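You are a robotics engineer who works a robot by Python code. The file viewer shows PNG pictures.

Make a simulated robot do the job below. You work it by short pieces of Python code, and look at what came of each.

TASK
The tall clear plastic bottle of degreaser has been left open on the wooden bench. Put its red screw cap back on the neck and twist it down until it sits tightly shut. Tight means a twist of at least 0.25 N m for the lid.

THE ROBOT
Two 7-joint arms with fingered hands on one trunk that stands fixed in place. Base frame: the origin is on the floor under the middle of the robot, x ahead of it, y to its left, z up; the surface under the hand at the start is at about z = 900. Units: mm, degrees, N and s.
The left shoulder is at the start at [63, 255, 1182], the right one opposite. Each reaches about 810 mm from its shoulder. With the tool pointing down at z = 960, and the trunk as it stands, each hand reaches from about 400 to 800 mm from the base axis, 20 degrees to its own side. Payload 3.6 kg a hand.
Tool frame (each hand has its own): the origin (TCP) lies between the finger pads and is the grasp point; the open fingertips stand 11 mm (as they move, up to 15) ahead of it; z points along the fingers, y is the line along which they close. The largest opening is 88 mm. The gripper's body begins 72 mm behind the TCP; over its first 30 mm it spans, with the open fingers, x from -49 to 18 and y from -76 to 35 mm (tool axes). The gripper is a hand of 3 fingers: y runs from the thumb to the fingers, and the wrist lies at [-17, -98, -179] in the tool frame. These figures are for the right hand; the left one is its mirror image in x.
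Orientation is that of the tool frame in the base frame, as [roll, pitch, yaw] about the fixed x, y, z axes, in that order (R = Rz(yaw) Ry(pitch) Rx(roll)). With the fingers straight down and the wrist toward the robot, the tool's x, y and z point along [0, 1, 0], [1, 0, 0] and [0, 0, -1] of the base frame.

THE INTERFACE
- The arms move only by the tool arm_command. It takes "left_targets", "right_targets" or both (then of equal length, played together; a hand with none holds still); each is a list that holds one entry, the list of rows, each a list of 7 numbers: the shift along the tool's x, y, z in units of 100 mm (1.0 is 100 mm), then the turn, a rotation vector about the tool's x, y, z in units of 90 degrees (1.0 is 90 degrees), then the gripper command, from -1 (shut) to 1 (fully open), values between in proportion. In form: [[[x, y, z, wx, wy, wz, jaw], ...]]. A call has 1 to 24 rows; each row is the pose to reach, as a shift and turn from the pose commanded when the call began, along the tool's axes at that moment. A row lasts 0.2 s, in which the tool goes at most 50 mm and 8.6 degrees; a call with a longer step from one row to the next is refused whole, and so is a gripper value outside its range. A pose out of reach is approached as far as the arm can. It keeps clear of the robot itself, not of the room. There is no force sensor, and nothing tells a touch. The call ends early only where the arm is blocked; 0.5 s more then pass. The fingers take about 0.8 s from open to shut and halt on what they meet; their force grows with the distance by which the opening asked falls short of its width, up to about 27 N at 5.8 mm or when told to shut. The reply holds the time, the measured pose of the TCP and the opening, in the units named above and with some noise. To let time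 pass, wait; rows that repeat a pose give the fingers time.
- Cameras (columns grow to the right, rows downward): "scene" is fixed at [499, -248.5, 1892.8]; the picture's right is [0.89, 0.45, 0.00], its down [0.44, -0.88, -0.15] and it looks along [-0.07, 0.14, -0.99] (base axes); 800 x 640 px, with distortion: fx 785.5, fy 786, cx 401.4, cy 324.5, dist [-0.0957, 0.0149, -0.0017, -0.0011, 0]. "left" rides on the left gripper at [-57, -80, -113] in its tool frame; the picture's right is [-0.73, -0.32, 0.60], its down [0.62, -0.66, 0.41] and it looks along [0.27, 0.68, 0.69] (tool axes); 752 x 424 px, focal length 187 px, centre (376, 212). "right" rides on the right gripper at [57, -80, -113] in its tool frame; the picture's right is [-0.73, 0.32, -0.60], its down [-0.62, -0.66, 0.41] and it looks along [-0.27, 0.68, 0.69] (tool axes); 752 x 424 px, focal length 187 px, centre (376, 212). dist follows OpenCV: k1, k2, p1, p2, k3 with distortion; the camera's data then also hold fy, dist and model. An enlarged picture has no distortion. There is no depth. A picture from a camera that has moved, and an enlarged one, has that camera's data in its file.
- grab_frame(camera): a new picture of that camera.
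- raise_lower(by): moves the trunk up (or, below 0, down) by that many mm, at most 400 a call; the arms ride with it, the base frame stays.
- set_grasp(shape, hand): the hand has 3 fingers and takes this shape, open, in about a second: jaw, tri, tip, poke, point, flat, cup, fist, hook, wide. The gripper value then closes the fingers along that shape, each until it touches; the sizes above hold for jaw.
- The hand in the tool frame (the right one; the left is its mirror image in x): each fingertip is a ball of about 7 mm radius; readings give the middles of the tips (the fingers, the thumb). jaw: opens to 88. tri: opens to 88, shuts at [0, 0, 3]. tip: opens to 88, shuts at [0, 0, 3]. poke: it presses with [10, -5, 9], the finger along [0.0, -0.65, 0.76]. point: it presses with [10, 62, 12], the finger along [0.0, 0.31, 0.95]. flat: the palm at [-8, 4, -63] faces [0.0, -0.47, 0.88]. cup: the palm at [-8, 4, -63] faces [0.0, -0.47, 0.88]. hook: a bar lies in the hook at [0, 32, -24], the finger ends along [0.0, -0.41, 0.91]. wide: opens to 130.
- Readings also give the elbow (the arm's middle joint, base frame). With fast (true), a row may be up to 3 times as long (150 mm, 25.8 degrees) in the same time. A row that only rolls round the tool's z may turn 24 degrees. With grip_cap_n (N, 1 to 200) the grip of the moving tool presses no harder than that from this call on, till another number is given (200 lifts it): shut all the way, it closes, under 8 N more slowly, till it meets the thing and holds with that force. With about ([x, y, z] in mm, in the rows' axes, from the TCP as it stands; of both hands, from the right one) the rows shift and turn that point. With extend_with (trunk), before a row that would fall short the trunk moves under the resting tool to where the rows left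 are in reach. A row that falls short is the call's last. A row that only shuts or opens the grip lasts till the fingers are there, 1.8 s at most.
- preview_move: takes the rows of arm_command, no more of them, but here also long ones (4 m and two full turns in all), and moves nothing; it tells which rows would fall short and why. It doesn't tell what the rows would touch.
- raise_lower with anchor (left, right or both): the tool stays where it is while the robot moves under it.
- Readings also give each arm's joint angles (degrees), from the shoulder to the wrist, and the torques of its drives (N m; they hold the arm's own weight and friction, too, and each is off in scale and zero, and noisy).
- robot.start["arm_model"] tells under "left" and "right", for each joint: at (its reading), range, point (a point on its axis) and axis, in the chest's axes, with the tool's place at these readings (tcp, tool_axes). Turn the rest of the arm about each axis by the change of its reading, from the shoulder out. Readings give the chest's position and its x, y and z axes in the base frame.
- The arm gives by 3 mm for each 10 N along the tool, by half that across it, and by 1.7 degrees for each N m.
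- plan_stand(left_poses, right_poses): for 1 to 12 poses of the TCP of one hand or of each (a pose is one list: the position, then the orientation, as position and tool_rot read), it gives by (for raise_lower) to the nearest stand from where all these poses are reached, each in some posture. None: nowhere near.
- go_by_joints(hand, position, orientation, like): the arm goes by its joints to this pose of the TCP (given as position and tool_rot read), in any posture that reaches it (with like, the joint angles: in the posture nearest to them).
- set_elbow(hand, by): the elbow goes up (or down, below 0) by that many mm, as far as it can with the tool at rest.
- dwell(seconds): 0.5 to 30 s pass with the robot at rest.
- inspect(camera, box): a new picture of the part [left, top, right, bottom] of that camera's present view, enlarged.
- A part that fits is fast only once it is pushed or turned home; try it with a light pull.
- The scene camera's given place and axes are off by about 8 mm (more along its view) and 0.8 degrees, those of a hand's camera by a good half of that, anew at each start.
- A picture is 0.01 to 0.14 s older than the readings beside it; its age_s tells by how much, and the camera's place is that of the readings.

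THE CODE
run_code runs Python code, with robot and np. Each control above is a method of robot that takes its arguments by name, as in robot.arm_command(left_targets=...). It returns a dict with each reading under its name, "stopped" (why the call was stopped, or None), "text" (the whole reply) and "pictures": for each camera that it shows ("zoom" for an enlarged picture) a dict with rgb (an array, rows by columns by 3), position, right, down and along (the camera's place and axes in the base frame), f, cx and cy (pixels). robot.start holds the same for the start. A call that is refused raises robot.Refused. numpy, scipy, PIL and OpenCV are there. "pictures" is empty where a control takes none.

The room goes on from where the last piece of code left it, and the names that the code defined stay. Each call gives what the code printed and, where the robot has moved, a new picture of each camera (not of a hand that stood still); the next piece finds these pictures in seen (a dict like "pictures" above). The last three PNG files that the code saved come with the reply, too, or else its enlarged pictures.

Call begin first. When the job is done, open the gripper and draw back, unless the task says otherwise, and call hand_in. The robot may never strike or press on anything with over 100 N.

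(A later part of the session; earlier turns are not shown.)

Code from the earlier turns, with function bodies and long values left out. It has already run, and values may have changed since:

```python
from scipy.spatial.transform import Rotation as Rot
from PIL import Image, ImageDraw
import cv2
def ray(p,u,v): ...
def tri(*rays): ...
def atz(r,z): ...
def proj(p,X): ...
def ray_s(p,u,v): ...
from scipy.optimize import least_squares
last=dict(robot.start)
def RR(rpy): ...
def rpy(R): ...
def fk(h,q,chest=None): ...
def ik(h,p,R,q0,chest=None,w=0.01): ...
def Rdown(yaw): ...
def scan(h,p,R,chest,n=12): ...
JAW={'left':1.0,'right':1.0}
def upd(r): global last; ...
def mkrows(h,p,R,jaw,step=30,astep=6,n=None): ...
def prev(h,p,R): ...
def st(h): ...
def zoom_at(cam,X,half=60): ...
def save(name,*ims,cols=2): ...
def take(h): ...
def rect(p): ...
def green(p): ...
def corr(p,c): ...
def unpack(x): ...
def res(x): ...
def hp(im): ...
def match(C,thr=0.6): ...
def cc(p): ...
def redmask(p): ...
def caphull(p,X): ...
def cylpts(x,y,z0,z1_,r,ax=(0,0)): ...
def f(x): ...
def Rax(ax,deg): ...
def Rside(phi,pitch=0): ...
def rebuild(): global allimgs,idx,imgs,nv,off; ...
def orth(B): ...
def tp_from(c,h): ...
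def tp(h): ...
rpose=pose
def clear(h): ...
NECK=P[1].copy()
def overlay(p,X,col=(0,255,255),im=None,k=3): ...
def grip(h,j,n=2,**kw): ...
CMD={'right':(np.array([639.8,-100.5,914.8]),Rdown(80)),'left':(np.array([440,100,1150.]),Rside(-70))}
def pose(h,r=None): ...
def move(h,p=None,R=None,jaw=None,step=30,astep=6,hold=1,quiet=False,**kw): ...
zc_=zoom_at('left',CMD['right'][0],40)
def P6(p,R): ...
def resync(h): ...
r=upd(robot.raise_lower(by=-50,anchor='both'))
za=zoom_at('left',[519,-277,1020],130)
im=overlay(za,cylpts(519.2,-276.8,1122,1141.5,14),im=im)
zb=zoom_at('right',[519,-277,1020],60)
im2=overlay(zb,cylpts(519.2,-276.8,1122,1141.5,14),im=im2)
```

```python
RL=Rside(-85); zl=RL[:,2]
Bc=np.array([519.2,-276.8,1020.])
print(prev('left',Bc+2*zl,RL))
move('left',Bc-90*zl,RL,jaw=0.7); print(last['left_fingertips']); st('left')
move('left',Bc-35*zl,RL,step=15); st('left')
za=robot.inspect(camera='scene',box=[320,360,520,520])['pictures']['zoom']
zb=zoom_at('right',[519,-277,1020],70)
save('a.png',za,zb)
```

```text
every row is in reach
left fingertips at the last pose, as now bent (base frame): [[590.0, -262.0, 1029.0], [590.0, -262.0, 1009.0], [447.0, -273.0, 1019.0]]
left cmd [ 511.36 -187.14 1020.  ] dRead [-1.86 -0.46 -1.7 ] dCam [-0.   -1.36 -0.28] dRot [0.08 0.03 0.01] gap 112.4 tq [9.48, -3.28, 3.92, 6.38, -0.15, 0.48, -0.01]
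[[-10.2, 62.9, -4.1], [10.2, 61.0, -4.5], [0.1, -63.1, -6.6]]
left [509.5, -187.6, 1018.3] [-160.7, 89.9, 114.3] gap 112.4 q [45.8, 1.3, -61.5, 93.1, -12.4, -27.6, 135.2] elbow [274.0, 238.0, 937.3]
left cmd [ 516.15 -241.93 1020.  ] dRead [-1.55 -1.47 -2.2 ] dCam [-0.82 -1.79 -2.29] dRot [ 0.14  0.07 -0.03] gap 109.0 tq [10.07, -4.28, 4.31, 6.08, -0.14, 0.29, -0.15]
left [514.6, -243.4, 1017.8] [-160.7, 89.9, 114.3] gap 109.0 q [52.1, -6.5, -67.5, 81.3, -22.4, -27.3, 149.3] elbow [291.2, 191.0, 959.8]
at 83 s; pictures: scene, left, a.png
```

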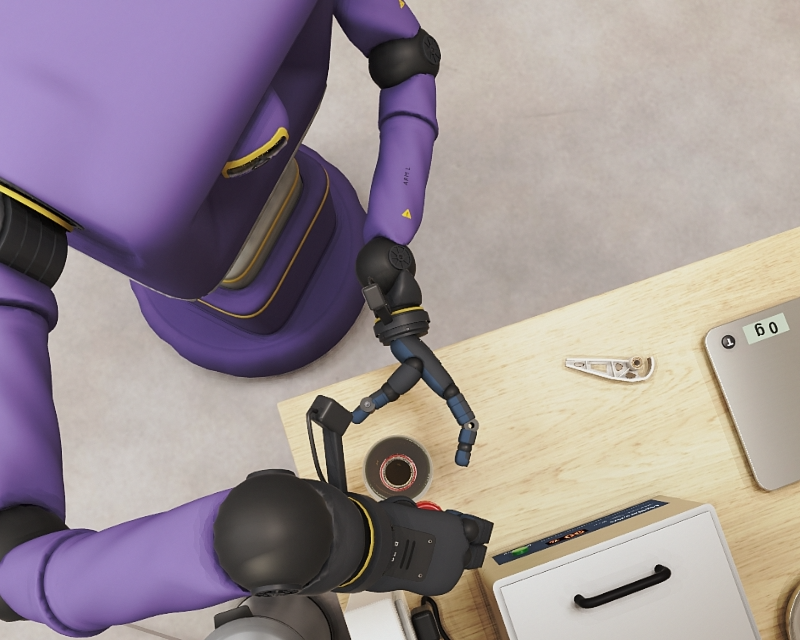

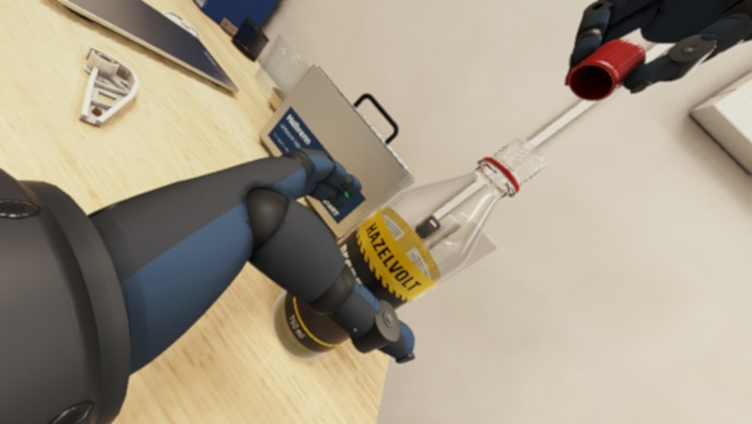

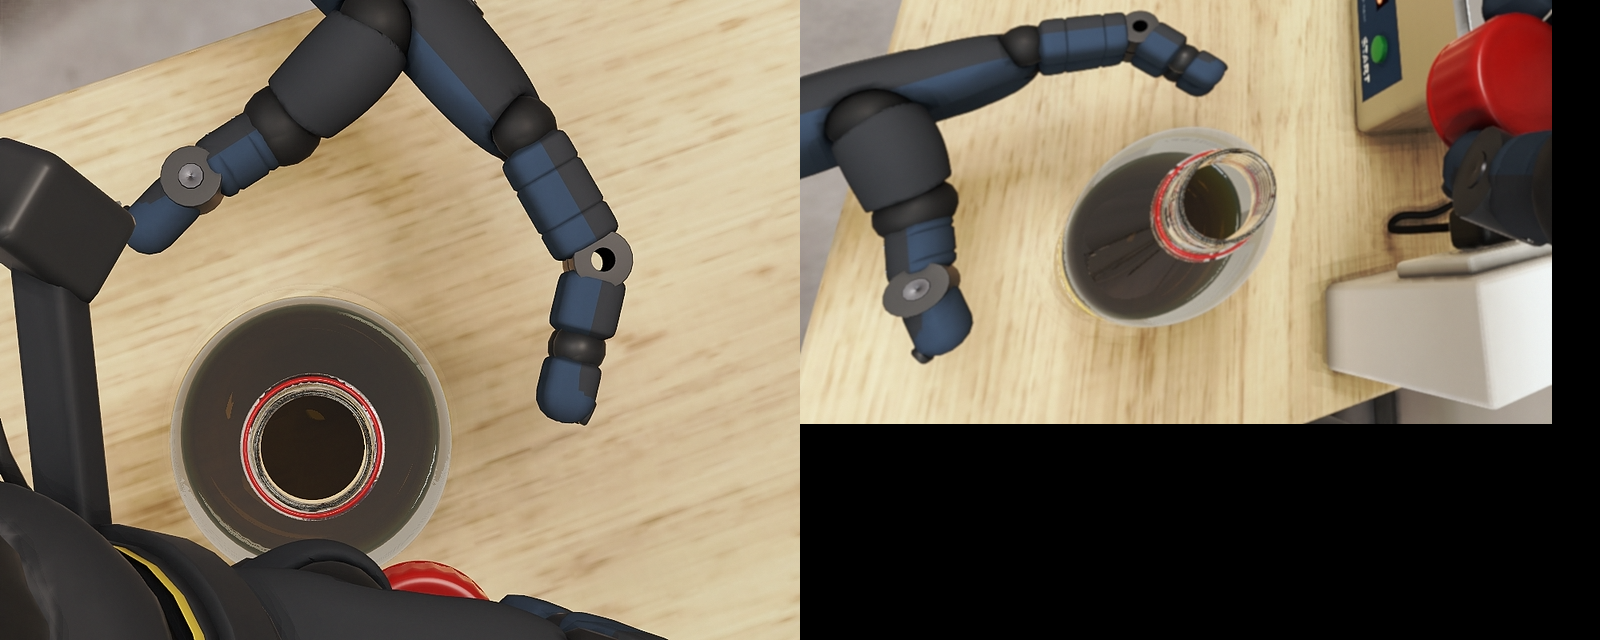

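```python
move('left',Bc-1*zl+[0.8,0,0],RL,step=10); st('left')
za=robot.inspect(camera='scene',box=[320,380,500,524])['pictures']['zoom']
grip('left',0.42,n=3,grip_cap_n=5)
zb=robot.inspect(camera='scene',box=[320,380,500,524])['pictures']['zoom']
save('a.png',za,zb)
```

```text
left cmd [ 519.91 -275.8  1020.  ] dRead [-2.71  0.5  -2.3 ] dCam [-0.88 -0.73 -1.3 ] dRot [ 0.11  0.04 -0.01] gap 109.0 tq [10.91, -4.47, 4.78, 6.27, -0.14, 0.14, -0.1]
left [517.2, -275.3, 1017.7] [-160.7, 89.9, 114.3] gap 109.0 q [56.5, -11.7, -71.4, 72.6, -28.0, -26.9, 159.3] elbow [301.3, 164.0, 979.1]
left gap 89.4 [[-9.9, 53.7, 2.7], [9.8, 54.6, 3.1], [0.5, -54.1, 0.0]] [517.4, -274.8, 1017.7]
at 86 s; pictures: scene, left, a.png
```

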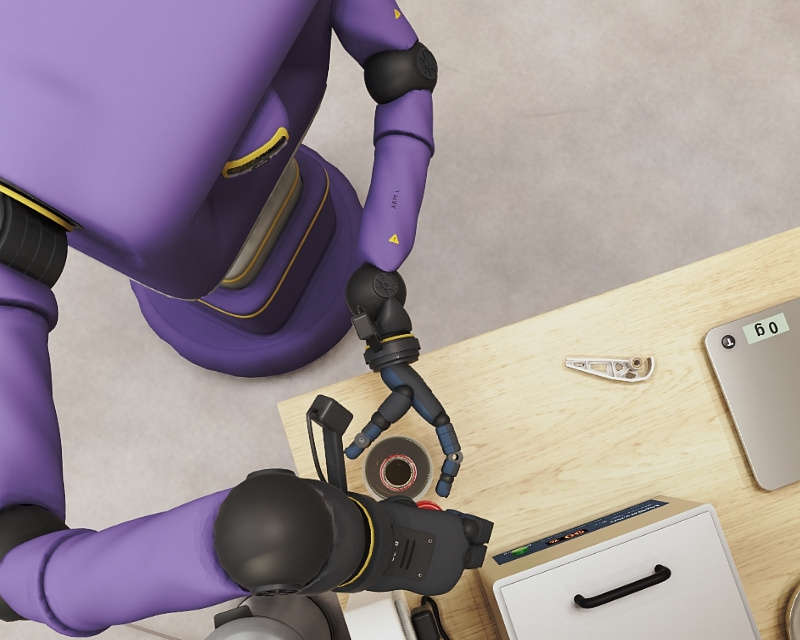

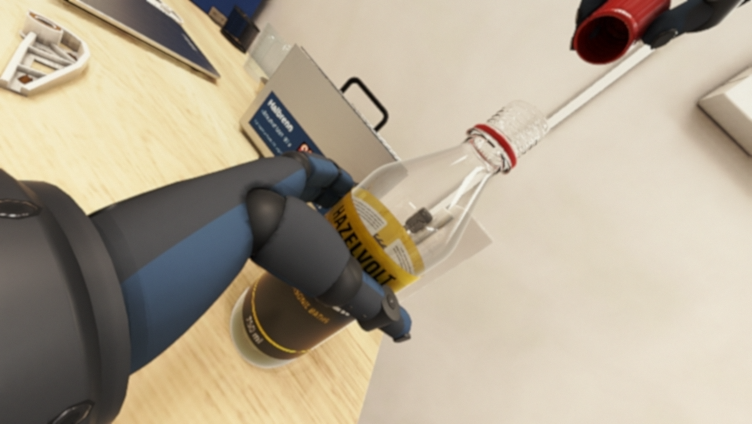

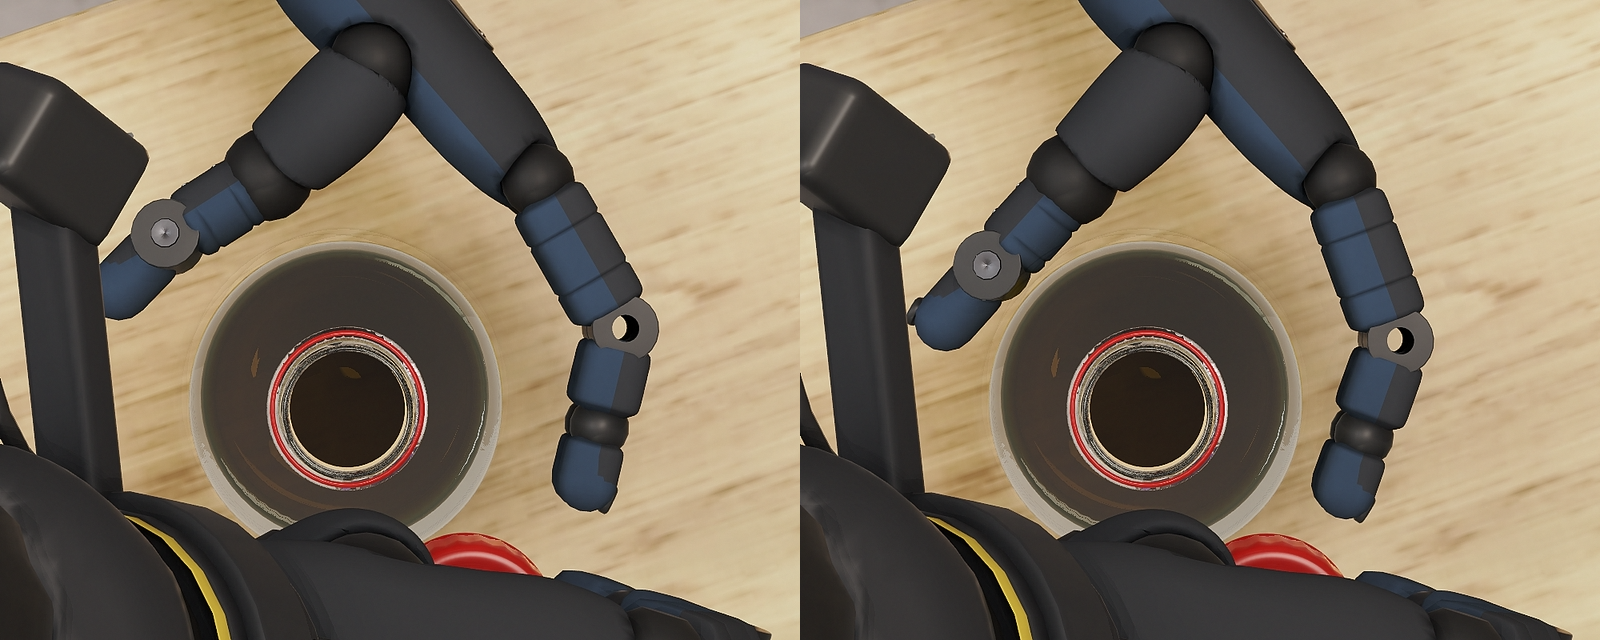

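```python
move('left',CMD['left'][0]+2*zl-[1.0,0,0],RL,step=10)
grip('left',0.3,n=3,grip_cap_n=4)
za=robot.inspect(camera='scene',box=[320,380,500,524])['pictures']['zoom']
grip('left',-1,n=4,grip_cap_n=5)
zb=robot.inspect(camera='scene',box=[320,380,500,524])['pictures']['zoom']
save('a.png',za,zb)
```

```text
left cmd [ 519.09 -277.8  1020.  ] dRead [-0.29 -1.6  -0.9 ] dCam [-0.85 -0.2  -0.22] dRot [0.15 0.03 0.01] gap 89.3 tq [10.93, -4.95, 4.07, 5.29, -0.09, 0.02, -0.1]
left gap 81.3 [[-10.7, 50.3, 2.7], [10.4, 50.3, 3.0], [0.5, -51.6, 1.5]] [519.0, -279.1, 1018.9]
left gap 69.7 [[-9.9, 41.3, 4.1], [9.5, 41.6, 4.0], [-0.3, -41.8, 1.9]] [518.5, -279.1, 1018.8]
at 89 s; pictures: scene, left, a.png
```

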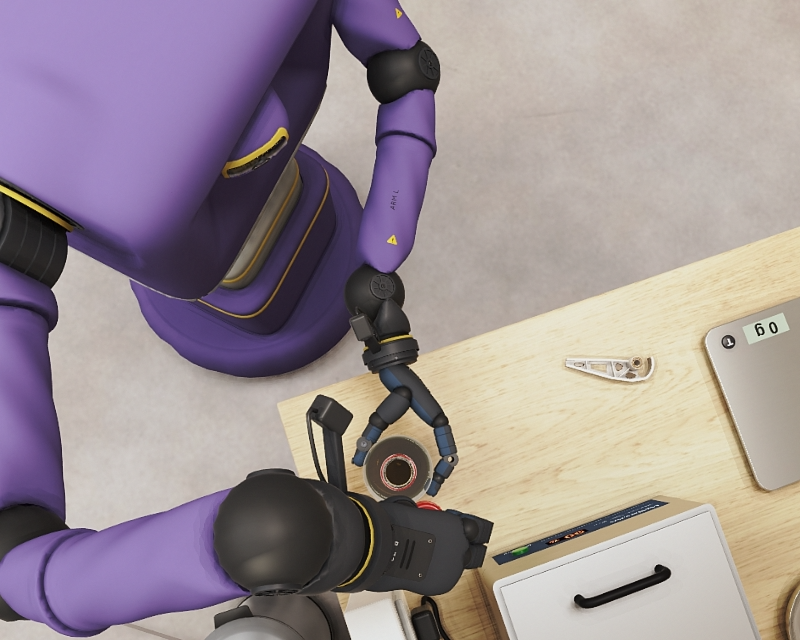

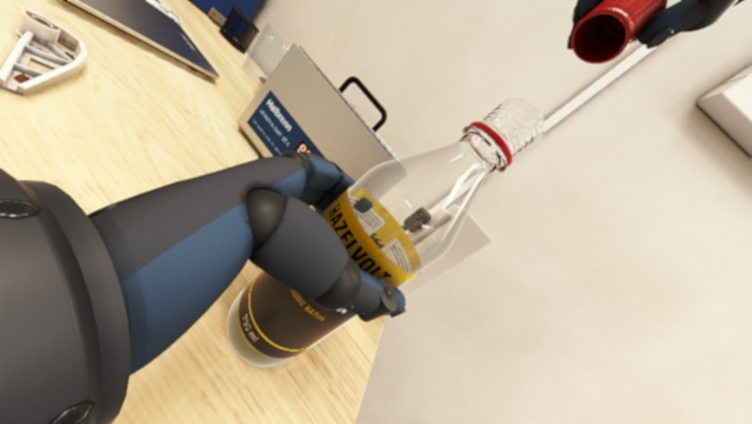

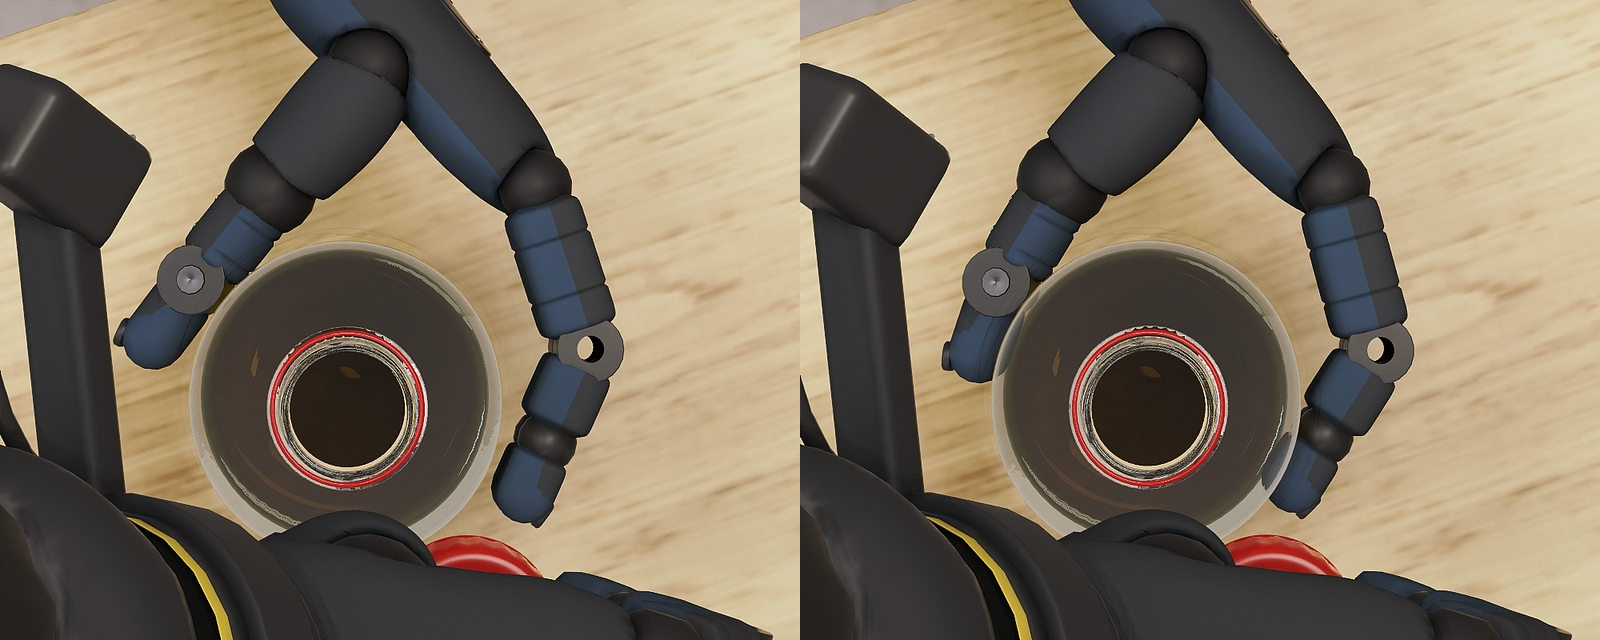

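```python
grip('left',-1,n=3,grip_cap_n=10)
grip('left',-1,n=3,grip_cap_n=17)
zs1=robot.inspect(camera='scene',box=[320,380,500,524])['pictures']['zoom']
zn=zoom_at('right',NECK,40)
print(prev('right',(519,-277,1185),Rdown(118)))
move('right',(519,-277,1215),Rdown(116)); st('right')
move('right',(519,-277,1182),Rdown(116),step=15); st('right')
za=zoom_at('left',NECK+[0,0,15],60); zb=zoom_at('right',NECK+[0,0,15],50)
neckc=cylpts(*NECK[:2],1122,NECK[2],14)
save('a.png',overlay(zs1,neckc),overlay(zn,neckc),overlay(za,neckc),overlay(zb,neckc))
```

```text
left gap 68.3 [[-10.1, 40.8, 4.6], [10.0, 40.9, 4.0], [-0.3, -41.6, 2.8]] [518.4, -279.3, 1018.8]
left gap 66.8 [[-10.1, 40.8, 4.6], [10.0, 40.9, 4.0], [0.5, -39.8, 2.7]] [518.4, -279.2, 1018.8]
every row is in reach
right fingertips at the last pose, as now bent (base frame): [[531.0, -259.0, 1182.0], [540.0, -277.0, 1182.0], [499.0, -287.0, 1183.0]]
right cmd [ 519. -277. 1215.] dRead [ 0.3 -1.7 -0.9] dCam [ 0.41 -0.31 -1.09] dRot [-0.31 -0.18 -0.09] gap 24.9 tq [11.16, -4.22, 4.77, -0.85, -0.17, -0.75, 0.16]
right [519.3, -278.7, 1214.1] [180.0, 0.4, 115.9] gap 24.9 q [114.1, 55.0, -69.3, 97.7, -87.6, 87.8, -160.6] elbow [257.3, -496.9, 1236.0]
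right cmd [ 519. -277. 1182.] dRead [-0.6  0.5 -0.2] dCam [ 1.11  1.29 -0.41] dRot [-0.36 -0.2  -0.06] gap 24.9 tq [11.56, -2.65, 5.26, -0.99, -0.08, -0.6, 0.2]
right [518.4, -276.5, 1181.8] [-180.0, 0.5, 115.9] gap 24.9 q [110.2, 57.5, -70.0, 102.1, -89.5, 84.1, -159.4] elbow [252.4, -504.4, 1218.6]
Traceback (most recent call last):
  File "code24", line 11, in <module>
    save('a.png',overlay(zs1,neckc),overlay(zn,neckc),overlay(za,neckc),overlay(zb,neckc))
                 ~~~~~~~^^^^^^^^^^^
  File "code15", line 8, in overlay
    for u,w in proj(cc(p),X)[::k]: cv2.circle(im,(int(u),int(w)),1,col,-1)
                    ~~^^^
  File "code10", line 6, in cc
    def cc(p): return corr(p,C[ci[p['cam']]])
                                  ~^^^^^^^
KeyError: 'cam'
at 93 s; pictures: scene, right, 264_zoom.png, 271_zoom.png, 273_zoom.png
```

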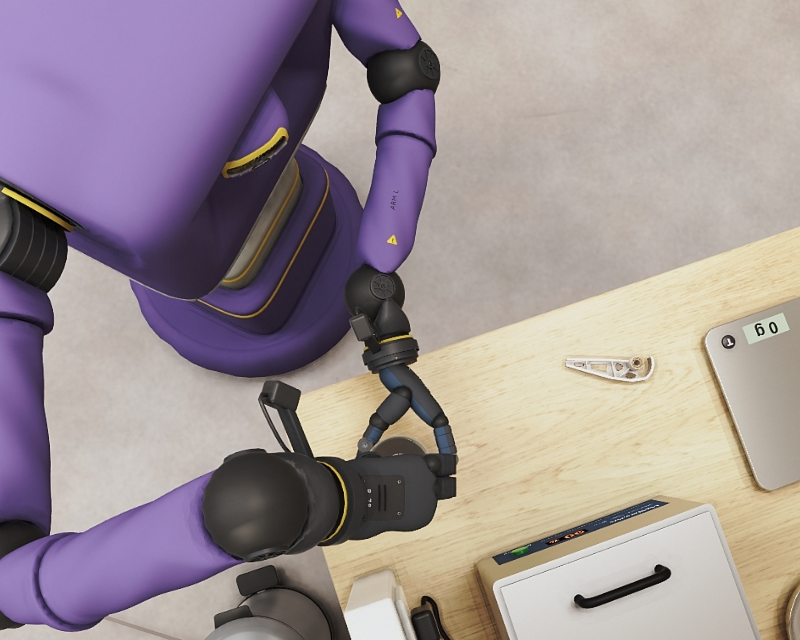

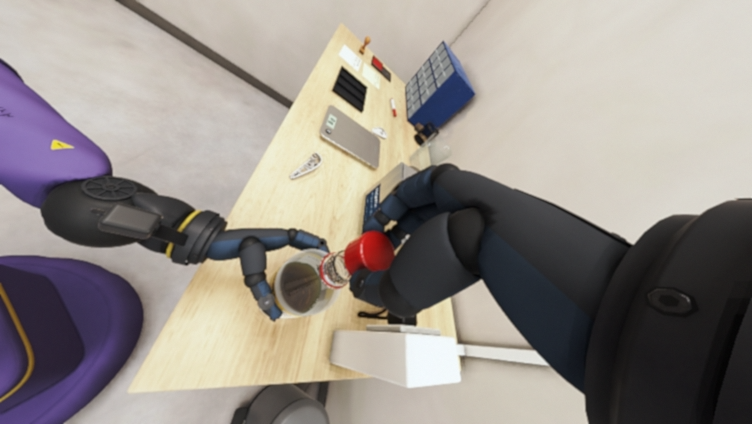

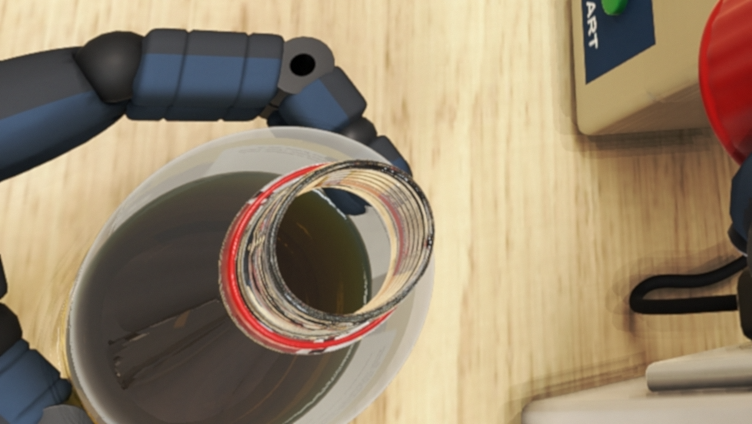

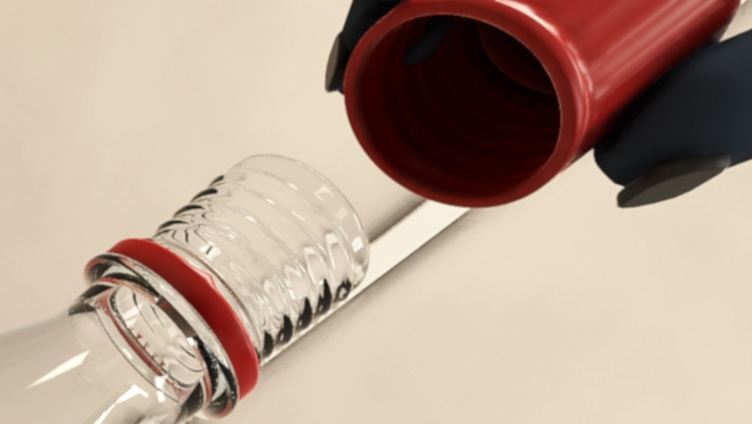

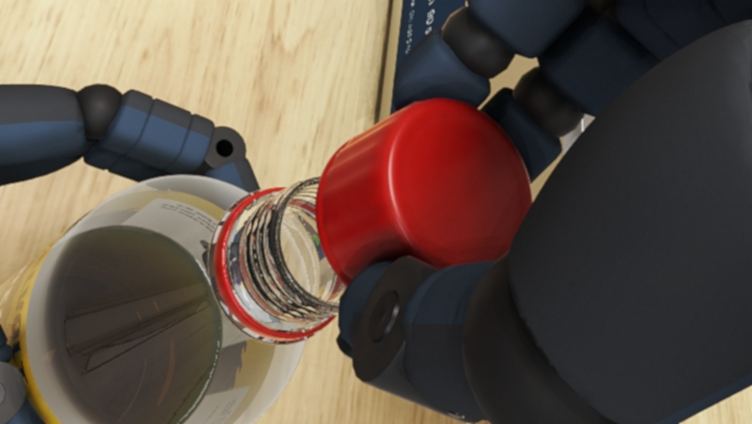

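```python
zs1['cam']='scene'
def zbox(cam,box):
    z=dict(robot.inspect(camera=cam,box=box)['pictures']['zoom']); z['cam']=cam; return z
zl1=zoom_at('left',NECK+[0,0,20],80); zr1=zoom_at('right',NECK+[0,0,20],45)
zl2=zoom_at('left',NECK+[0,0,36],48); zl3=zoom_at('left',NECK+[0,0,-10],45)
neckc=cylpts(*NECK[:2],1122,NECK[2],14)
capc=cylpts(519,-277,1166.5,1186.5,16.8)
save('a.png',*[overlay(z,capc,(0,255,0),overlay(z,neckc)) for z in (zl1,zr1,zl2,zl3)])
save('b.png',overlay(zs1,neckc),overlay(zn,neckc))
```

```text
at 93 s; pictures: a.png, b.png
```

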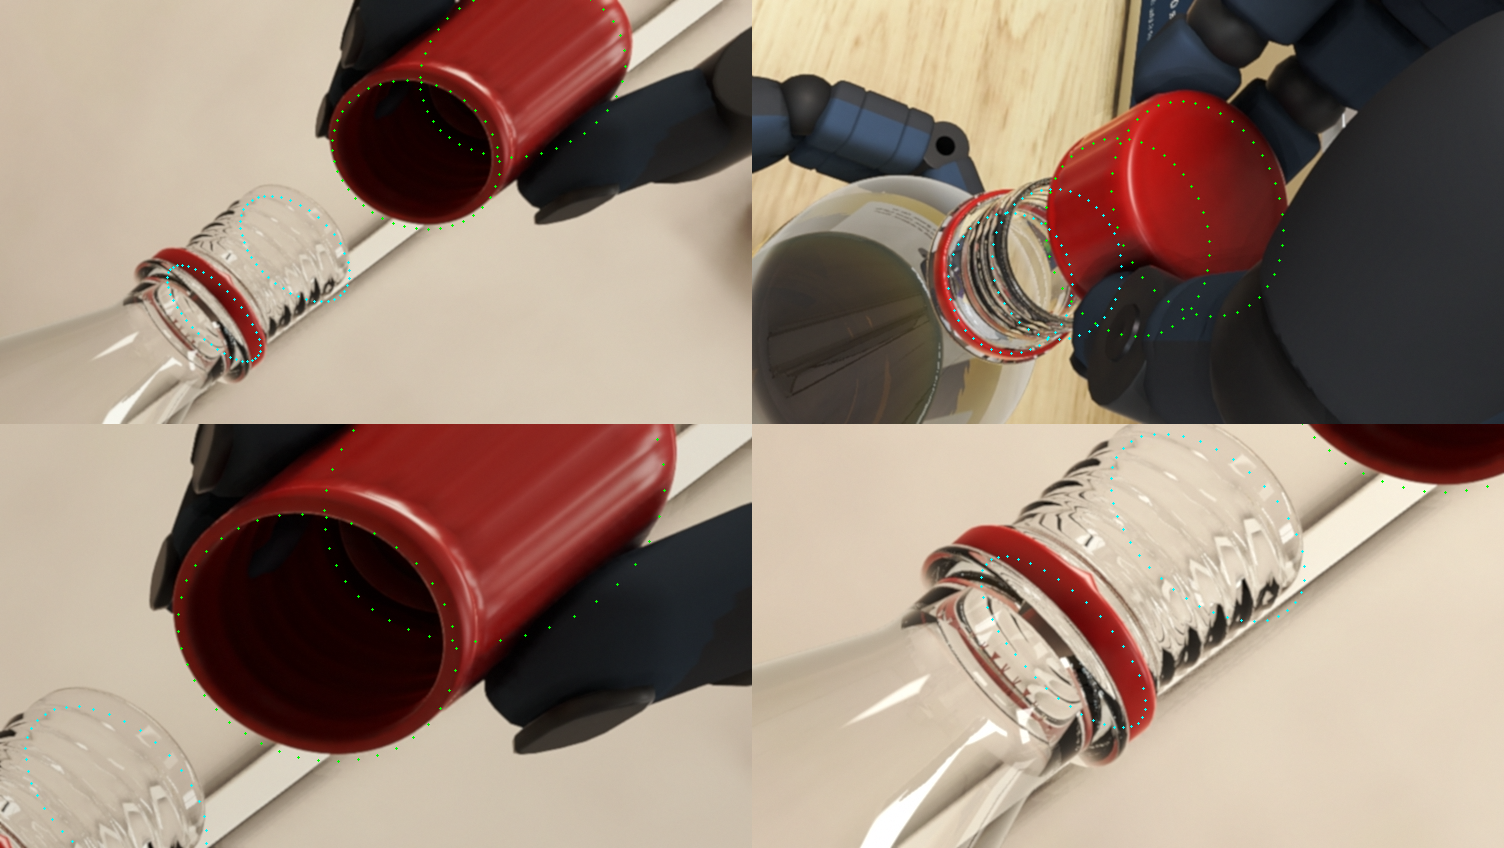

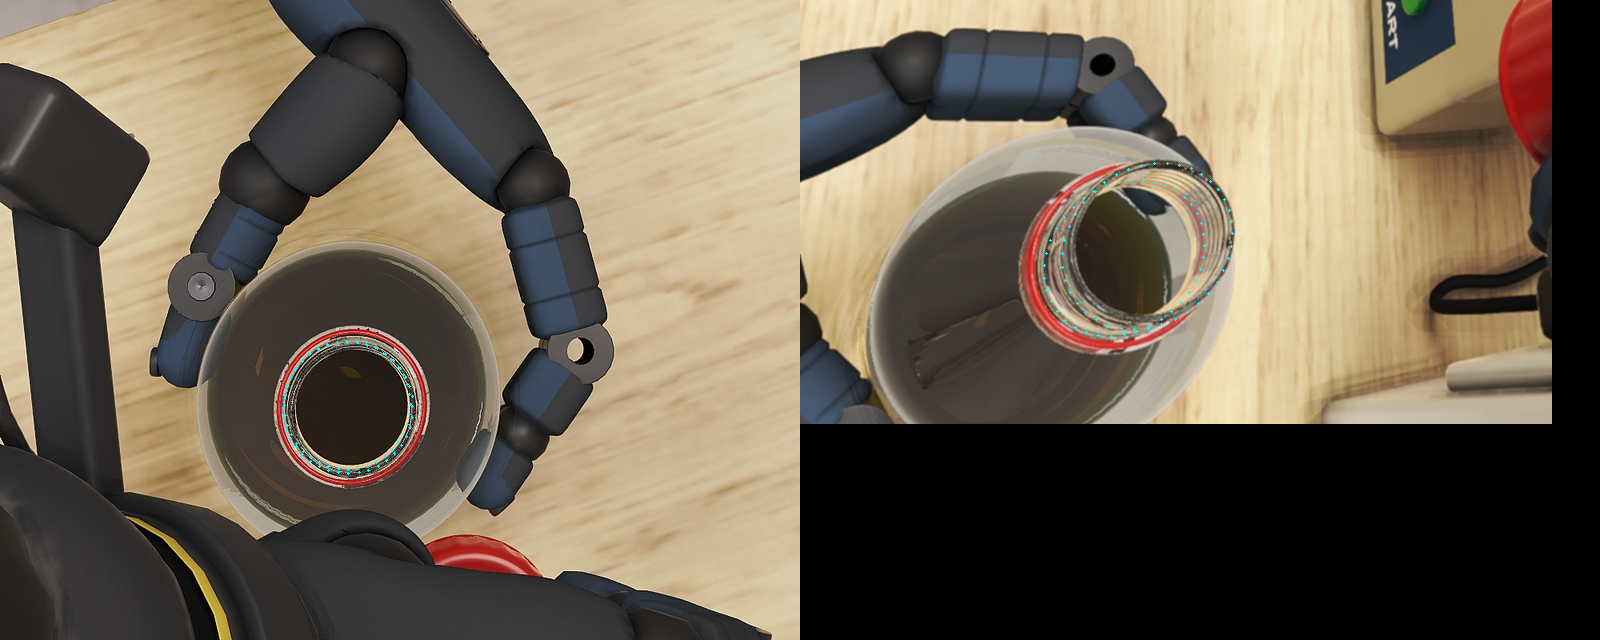

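```python
def circ(c,r,ax=(0,0),dz=0,n=360):
    t=np.linspace(0,2*np.pi,n,endpoint=False)
    Rm=Rot.from_rotvec([*np.radians(ax),0]).as_matrix()
    return np.stack([r*np.cos(t),r*np.sin(t),0*t+dz],1)@Rm.T+np.asarray(c)
def dpoly(pts_,poly):
    a=poly; b=np.roll(poly,-1,0); ab=b-a
    t=np.clip(((pts_[:,None]-a)*ab).sum(-1)/((ab**2).sum(-1)+1e-9),0,1)
    return np.linalg.norm(pts_[:,None]-a-t[...,None]*ab,axis=-1).min(1)
def hull(uv): return cv2.convexHull(uv.astype(np.float32))[:,0].astype(float)
def rededge(p,near,bright=True):
    im=p['rgb'].astype(int)
    m=((im[...,0]>1.6*im[...,1])&(im[...,0]>1.5*im[...,2])&(im[...,0]>12)).astype(np.uint8)
    m=cv2.morphologyEx(m,cv2.MORPH_OPEN,np.ones((5,5),np.uint8))
    cs,_=cv2.findContours(m,cv2.RETR_EXTERNAL,cv2.CHAIN_APPROX_NONE)
    c=max(cs,key=cv2.contourArea)[:,0].astype(float)+0.5
    H,W=m.shape; c=c[(c[:,0]>3)&(c[:,1]>3)&(c[:,0]<W-3)&(c[:,1]<H-3)]
    return c
def show(p,*sets):
    im=p['rgb'].copy()
    for s_,col in zip(sets,[(0,255,255),(0,255,0),(255,255,0),(255,0,255),(0,0,255)]*3):
        for u,w in s_: cv2.circle(im,(int(u),int(w)),1,col,-1)
    return im
def enh(p,g=0.5): 
    q=dict(p); q['rgb']=(255*(p['rgb']/255.)**g).astype(np.uint8); return q
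e1=rededge(zl1,None); e2=rededge(zl2,None); e3=rededge(zr1,None)
save('a.png',show(enh(zl1),e1[::6]),show(enh(zl2),e2[::6]),show(enh(zr1,0.7),e3[::6]),zl3)
Image.fromarray(cv2.resize(zr1['rgb'][150:400,150:420],None,fx=4,fy=4,interpolation=cv2.INTER_CUBIC)).save('b.png')
```

```text
at 93 s; pictures: a.png, b.png
```

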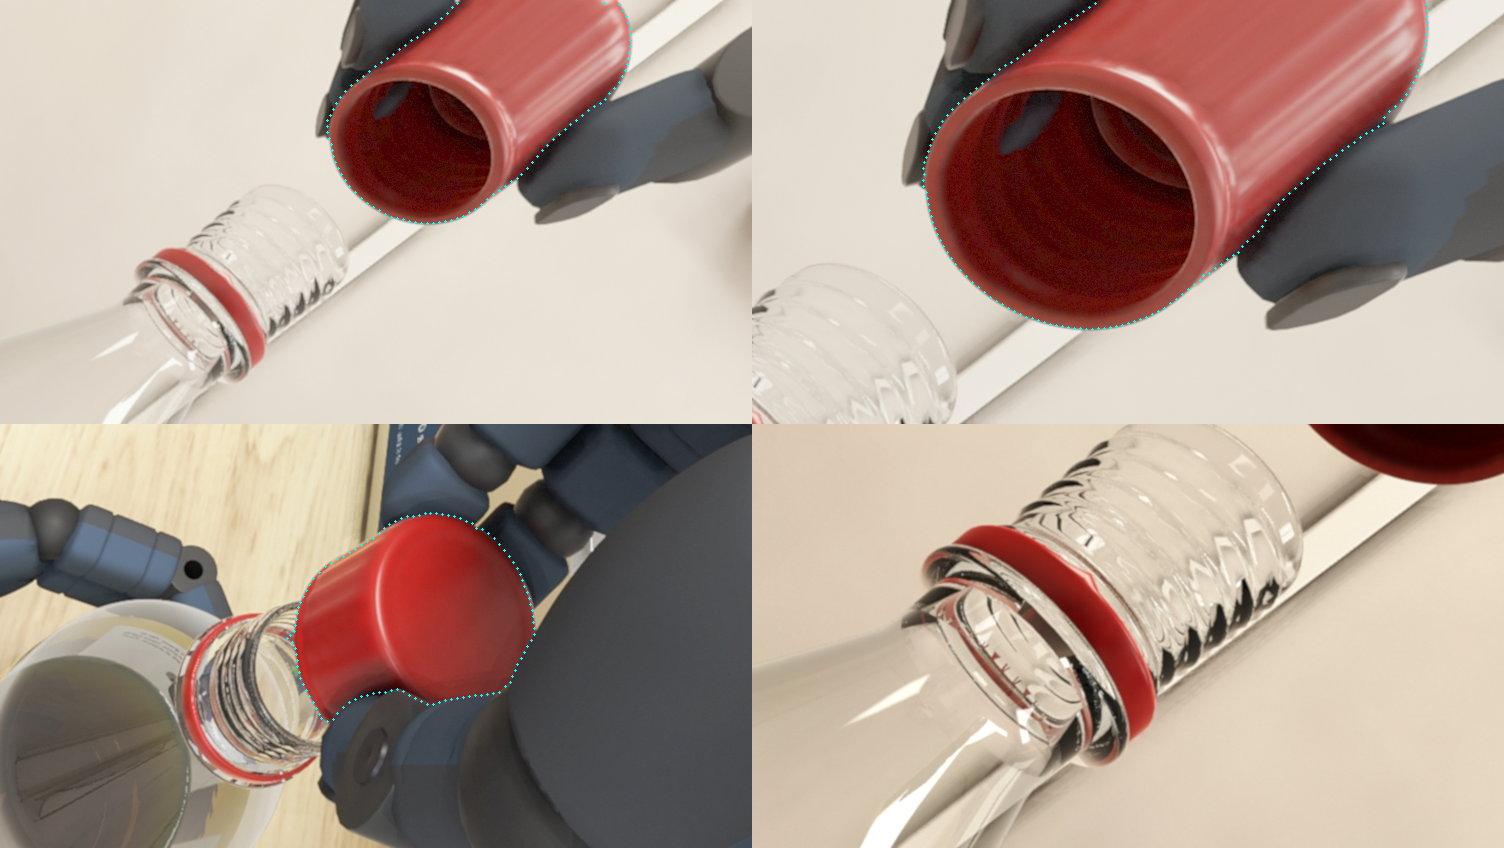

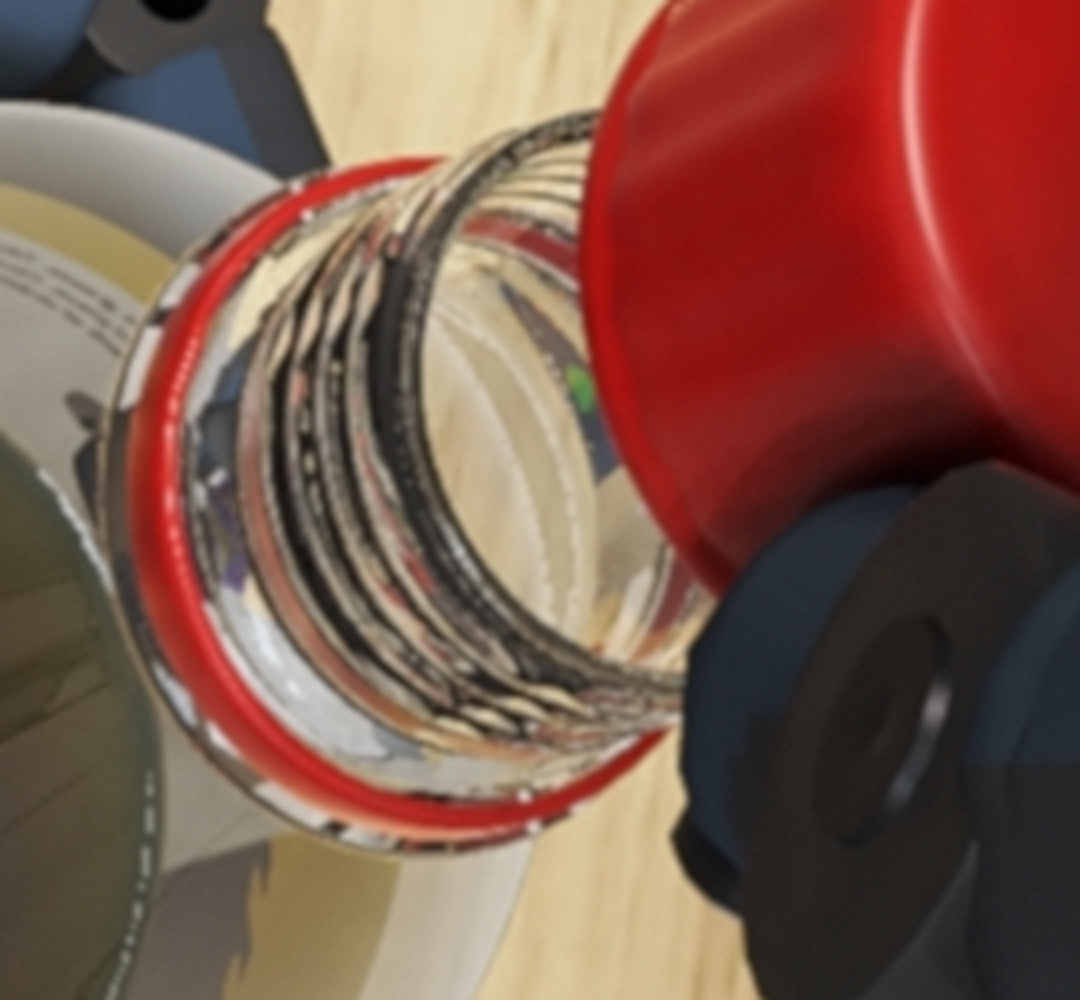

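```python
E1=e1[~((e1[:,0]>505)&(e1[:,0]<612)&(e1[:,1]>88))][::5]
E2=e2[~((e2[:,0]>470)&(e2[:,0]<645)&(e2[:,1]>105))][::5]
E3=e3[~((e3[:,0]>325)&(e3[:,1]>205))][::5]
inner=np.array([(288,90),(338,95),(388,122),(428,168),(444,215),(436,262),(248,98),(208,130),(191,180)],float)
def capmodel(x):
    c=x[:3];ax=x[3:5]
    return np.r_[circ(c,x[5],ax,0,90),circ(c,x[5],ax,1.5,90),circ(c,x[6],ax,x[7]-1.5,90),circ(c,x[6]-1.2,ax,x[7],90)]
def fc(x):
    M=capmodel(x); out=[]
    for z,E in ((zl1,E1),(zl2,E2),(zr1,E3)):
        out.append(dpoly(E,hull(proj(cc(z),M))))
    out.append(2*dpoly(inner,proj(cc(zl2),circ(x[:3],x[8],x[3:5]))))
    out.append([(x[7]-20.5)/0.3])
    return np.concatenate(out)
sc_=least_squares(fc,[520,-276,1167,0,0,17,16.5,20.5,14.5],loss='soft_l1'); print('cap',sc_.x,np.sqrt(np.mean(sc_.fun**2)))
rimL2=np.array([(48,268),(76,264),(118,272),(158,297),(188,335),(204,380)],float)
rimL3=np.array([(388,3),(448,3),(493,26),(528,63),(547,101),(551,131)],float)
rimRi=np.array([(590,138),(520,170),(470,215),(440,280),(420,370),(430,470),(470,560),(530,625),(600,660),(680,675)])/4+150
rimRo=np.array([(595,110),(520,135),(460,180)])/4+150
flR=np.array([(285,183),(200,250),(140,335),(102,470),(115,580),(165,700),(260,800),(400,855),(500,845)])/4+150
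flL=np.array([(921,572),(930,553),(1100,764),(1120,755),(1085,759)],float)-[752,424]
ringR=np.array([(420,158),(330,172),(210,270),(150,370),(128,480),(145,600),(215,725),(330,812),(440,838),(560,812),(665,735)])/4+150
ringLtop=np.array([(985,526),(1020,531),(1060,551),(1100,585),(1130,625),(1150,670),(1157,705)],float)-[752,424]
def fn(x):
    c=x[:3]; o=[]
    o.append(dpoly(rimL2,proj(cc(zl2),circ(c,x[3])))); o.append(dpoly(rimL3,proj(cc(zl3),circ(c,x[3]))))
    o.append(dpoly(rimRo,proj(cc(zr1),circ(c,x[3])))); o.append(dpoly(rimRi,proj(cc(zr1),circ(c,x[4]))))
    ring=np.r_[circ(c,x[5],dz=x[6]),circ(c,x[5],dz=x[6]-3)]
    o.append(dpoly(ringR,hull(proj(cc(zr1),ring)))); o.append(dpoly(ringLtop,hull(proj(cc(zl3),ring))))
    fl=np.r_[circ(c,x[7],dz=x[8]),circ(c,x[7],dz=x[8]-1.2)]
    o.append(dpoly(flR,hull(proj(cc(zr1),fl)))); o.append(dpoly(flL,hull(proj(cc(zl3),fl))))
    return np.concatenate(o)
sn=least_squares(fn,[520.5,-276,1142,14,12.3,16.7,-18,18.5,-22],loss='soft_l1'); print('neck',sn.x,np.sqrt(np.mean(sn.fun**2)))
print('cap - neck',sc_.x[:3]-sn.x[:3])
def neckmodel(x): return np.r_[circ(x[:3],x[3],n=60),circ(x[:3],x[5],dz=x[6],n=60),circ(x[:3],x[7],dz=x[8],n=60)]
save('a.png',*[show(z,proj(cc(z),capmodel(sc_.x)[::2]),proj(cc(z),neckmodel(sn.x))) for z in (zl1,zr1,zl2,zl3)])
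```

```text
cap [ 519.75 -275.97 1167.17   -0.76   -0.01   17.3    16.56   22.44   15.46] 2.230576060139504
neck [ 520.77 -275.65 1141.98   14.9    12.22   16.47  -18.39   18.    -22.51] 3.8919440706184054
cap - neck [-1.03 -0.33 25.19]
at 93 s; pictures: a.png
```

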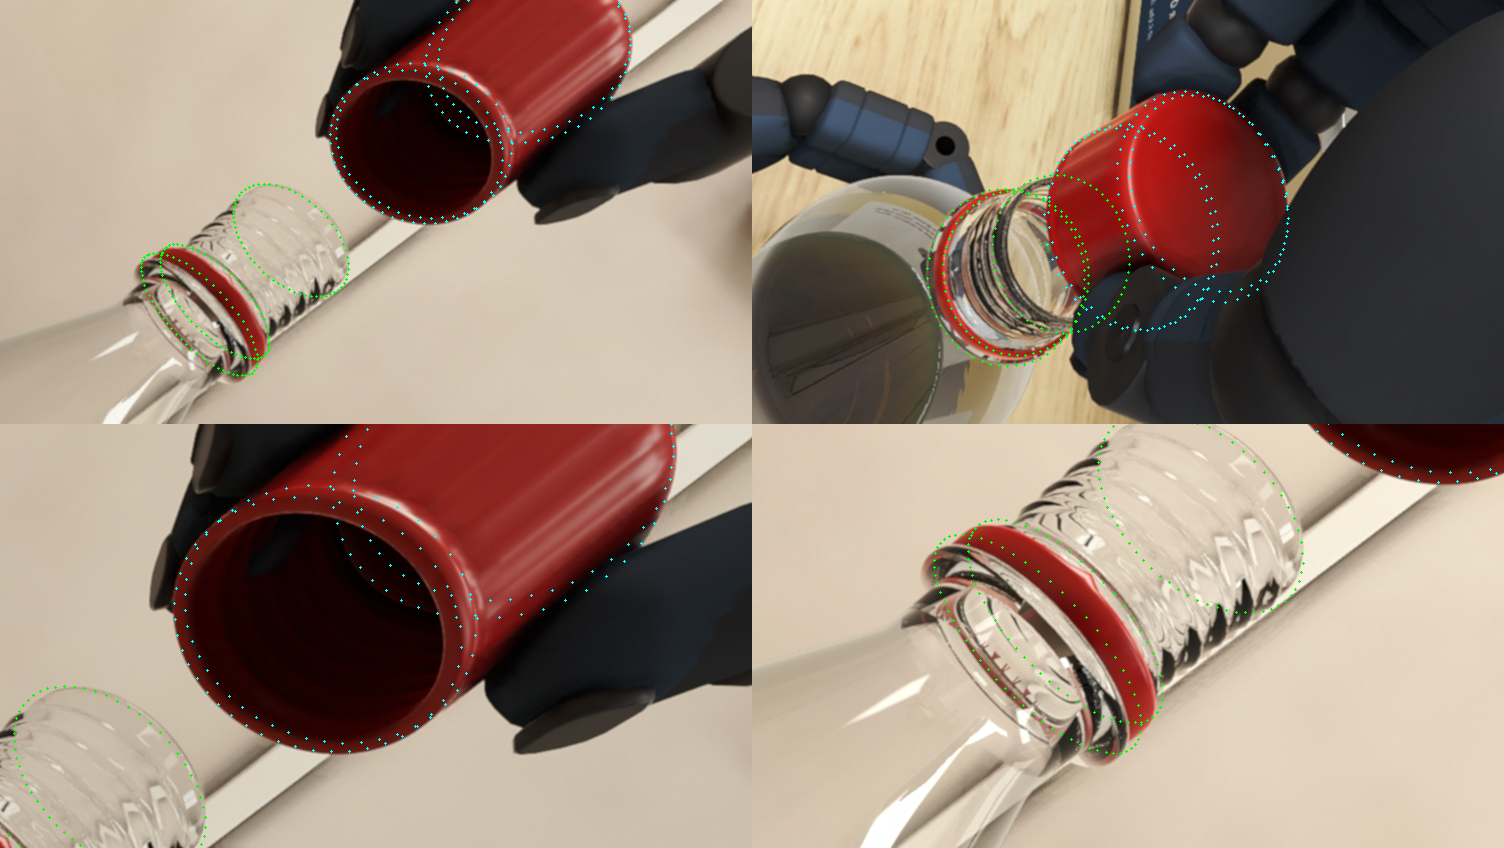

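```python
LC=cc(zl1)   # left camera stays put: keep one pose for it
LBOX=None
def lview():
    global LBOX
    if LBOX is None:
        p=robot.grab_frame(camera='left')['pictures']['left']; u,v=proj(p,NECK+[0,0,2]); LBOX=[int(u-98),int(v-55),int(u+98),int(v+55)]
    z=zbox('left',LBOX)
    for k in ('position','right','down','along'): z[k]=zl1[k]
    return z
def rview(): return zbox('right',[285,205,435,300])
Rr=Rax([1,0,0],0.55)@Rax([0,1,0],0.1)@Rdown(116)
px,py=519.9,-276.8
move('right',(px,py,1160),Rr,step=8)
zl=lview(); zr=rview()
capx=sc_.x.copy(); capx[:3]+=[0.9,0.3,-22]; capx[3:5]=[-0.2,0.1]
save('a.png',show(zl,proj(cc(zl),capmodel(capx)[::2]),proj(cc(zl),neckmodel(sn.x))),zr,zl,show(zr,proj(cc(zr),capmodel(capx)[::2]),proj(cc(zr),neckmodel(sn.x))))
```

```text
right cmd [ 519.9 -276.8 1160. ] dRead [-2.9  0.6  0.1] dCam [-2.23 -1.   -0.49] dRot [-0.32 -0.04 -0.06] gap 24.9 tq [11.37, -2.55, 5.68, -0.78, -0.07, -0.62, 0.17]
at 95 s; pictures: scene, right, a.png
```

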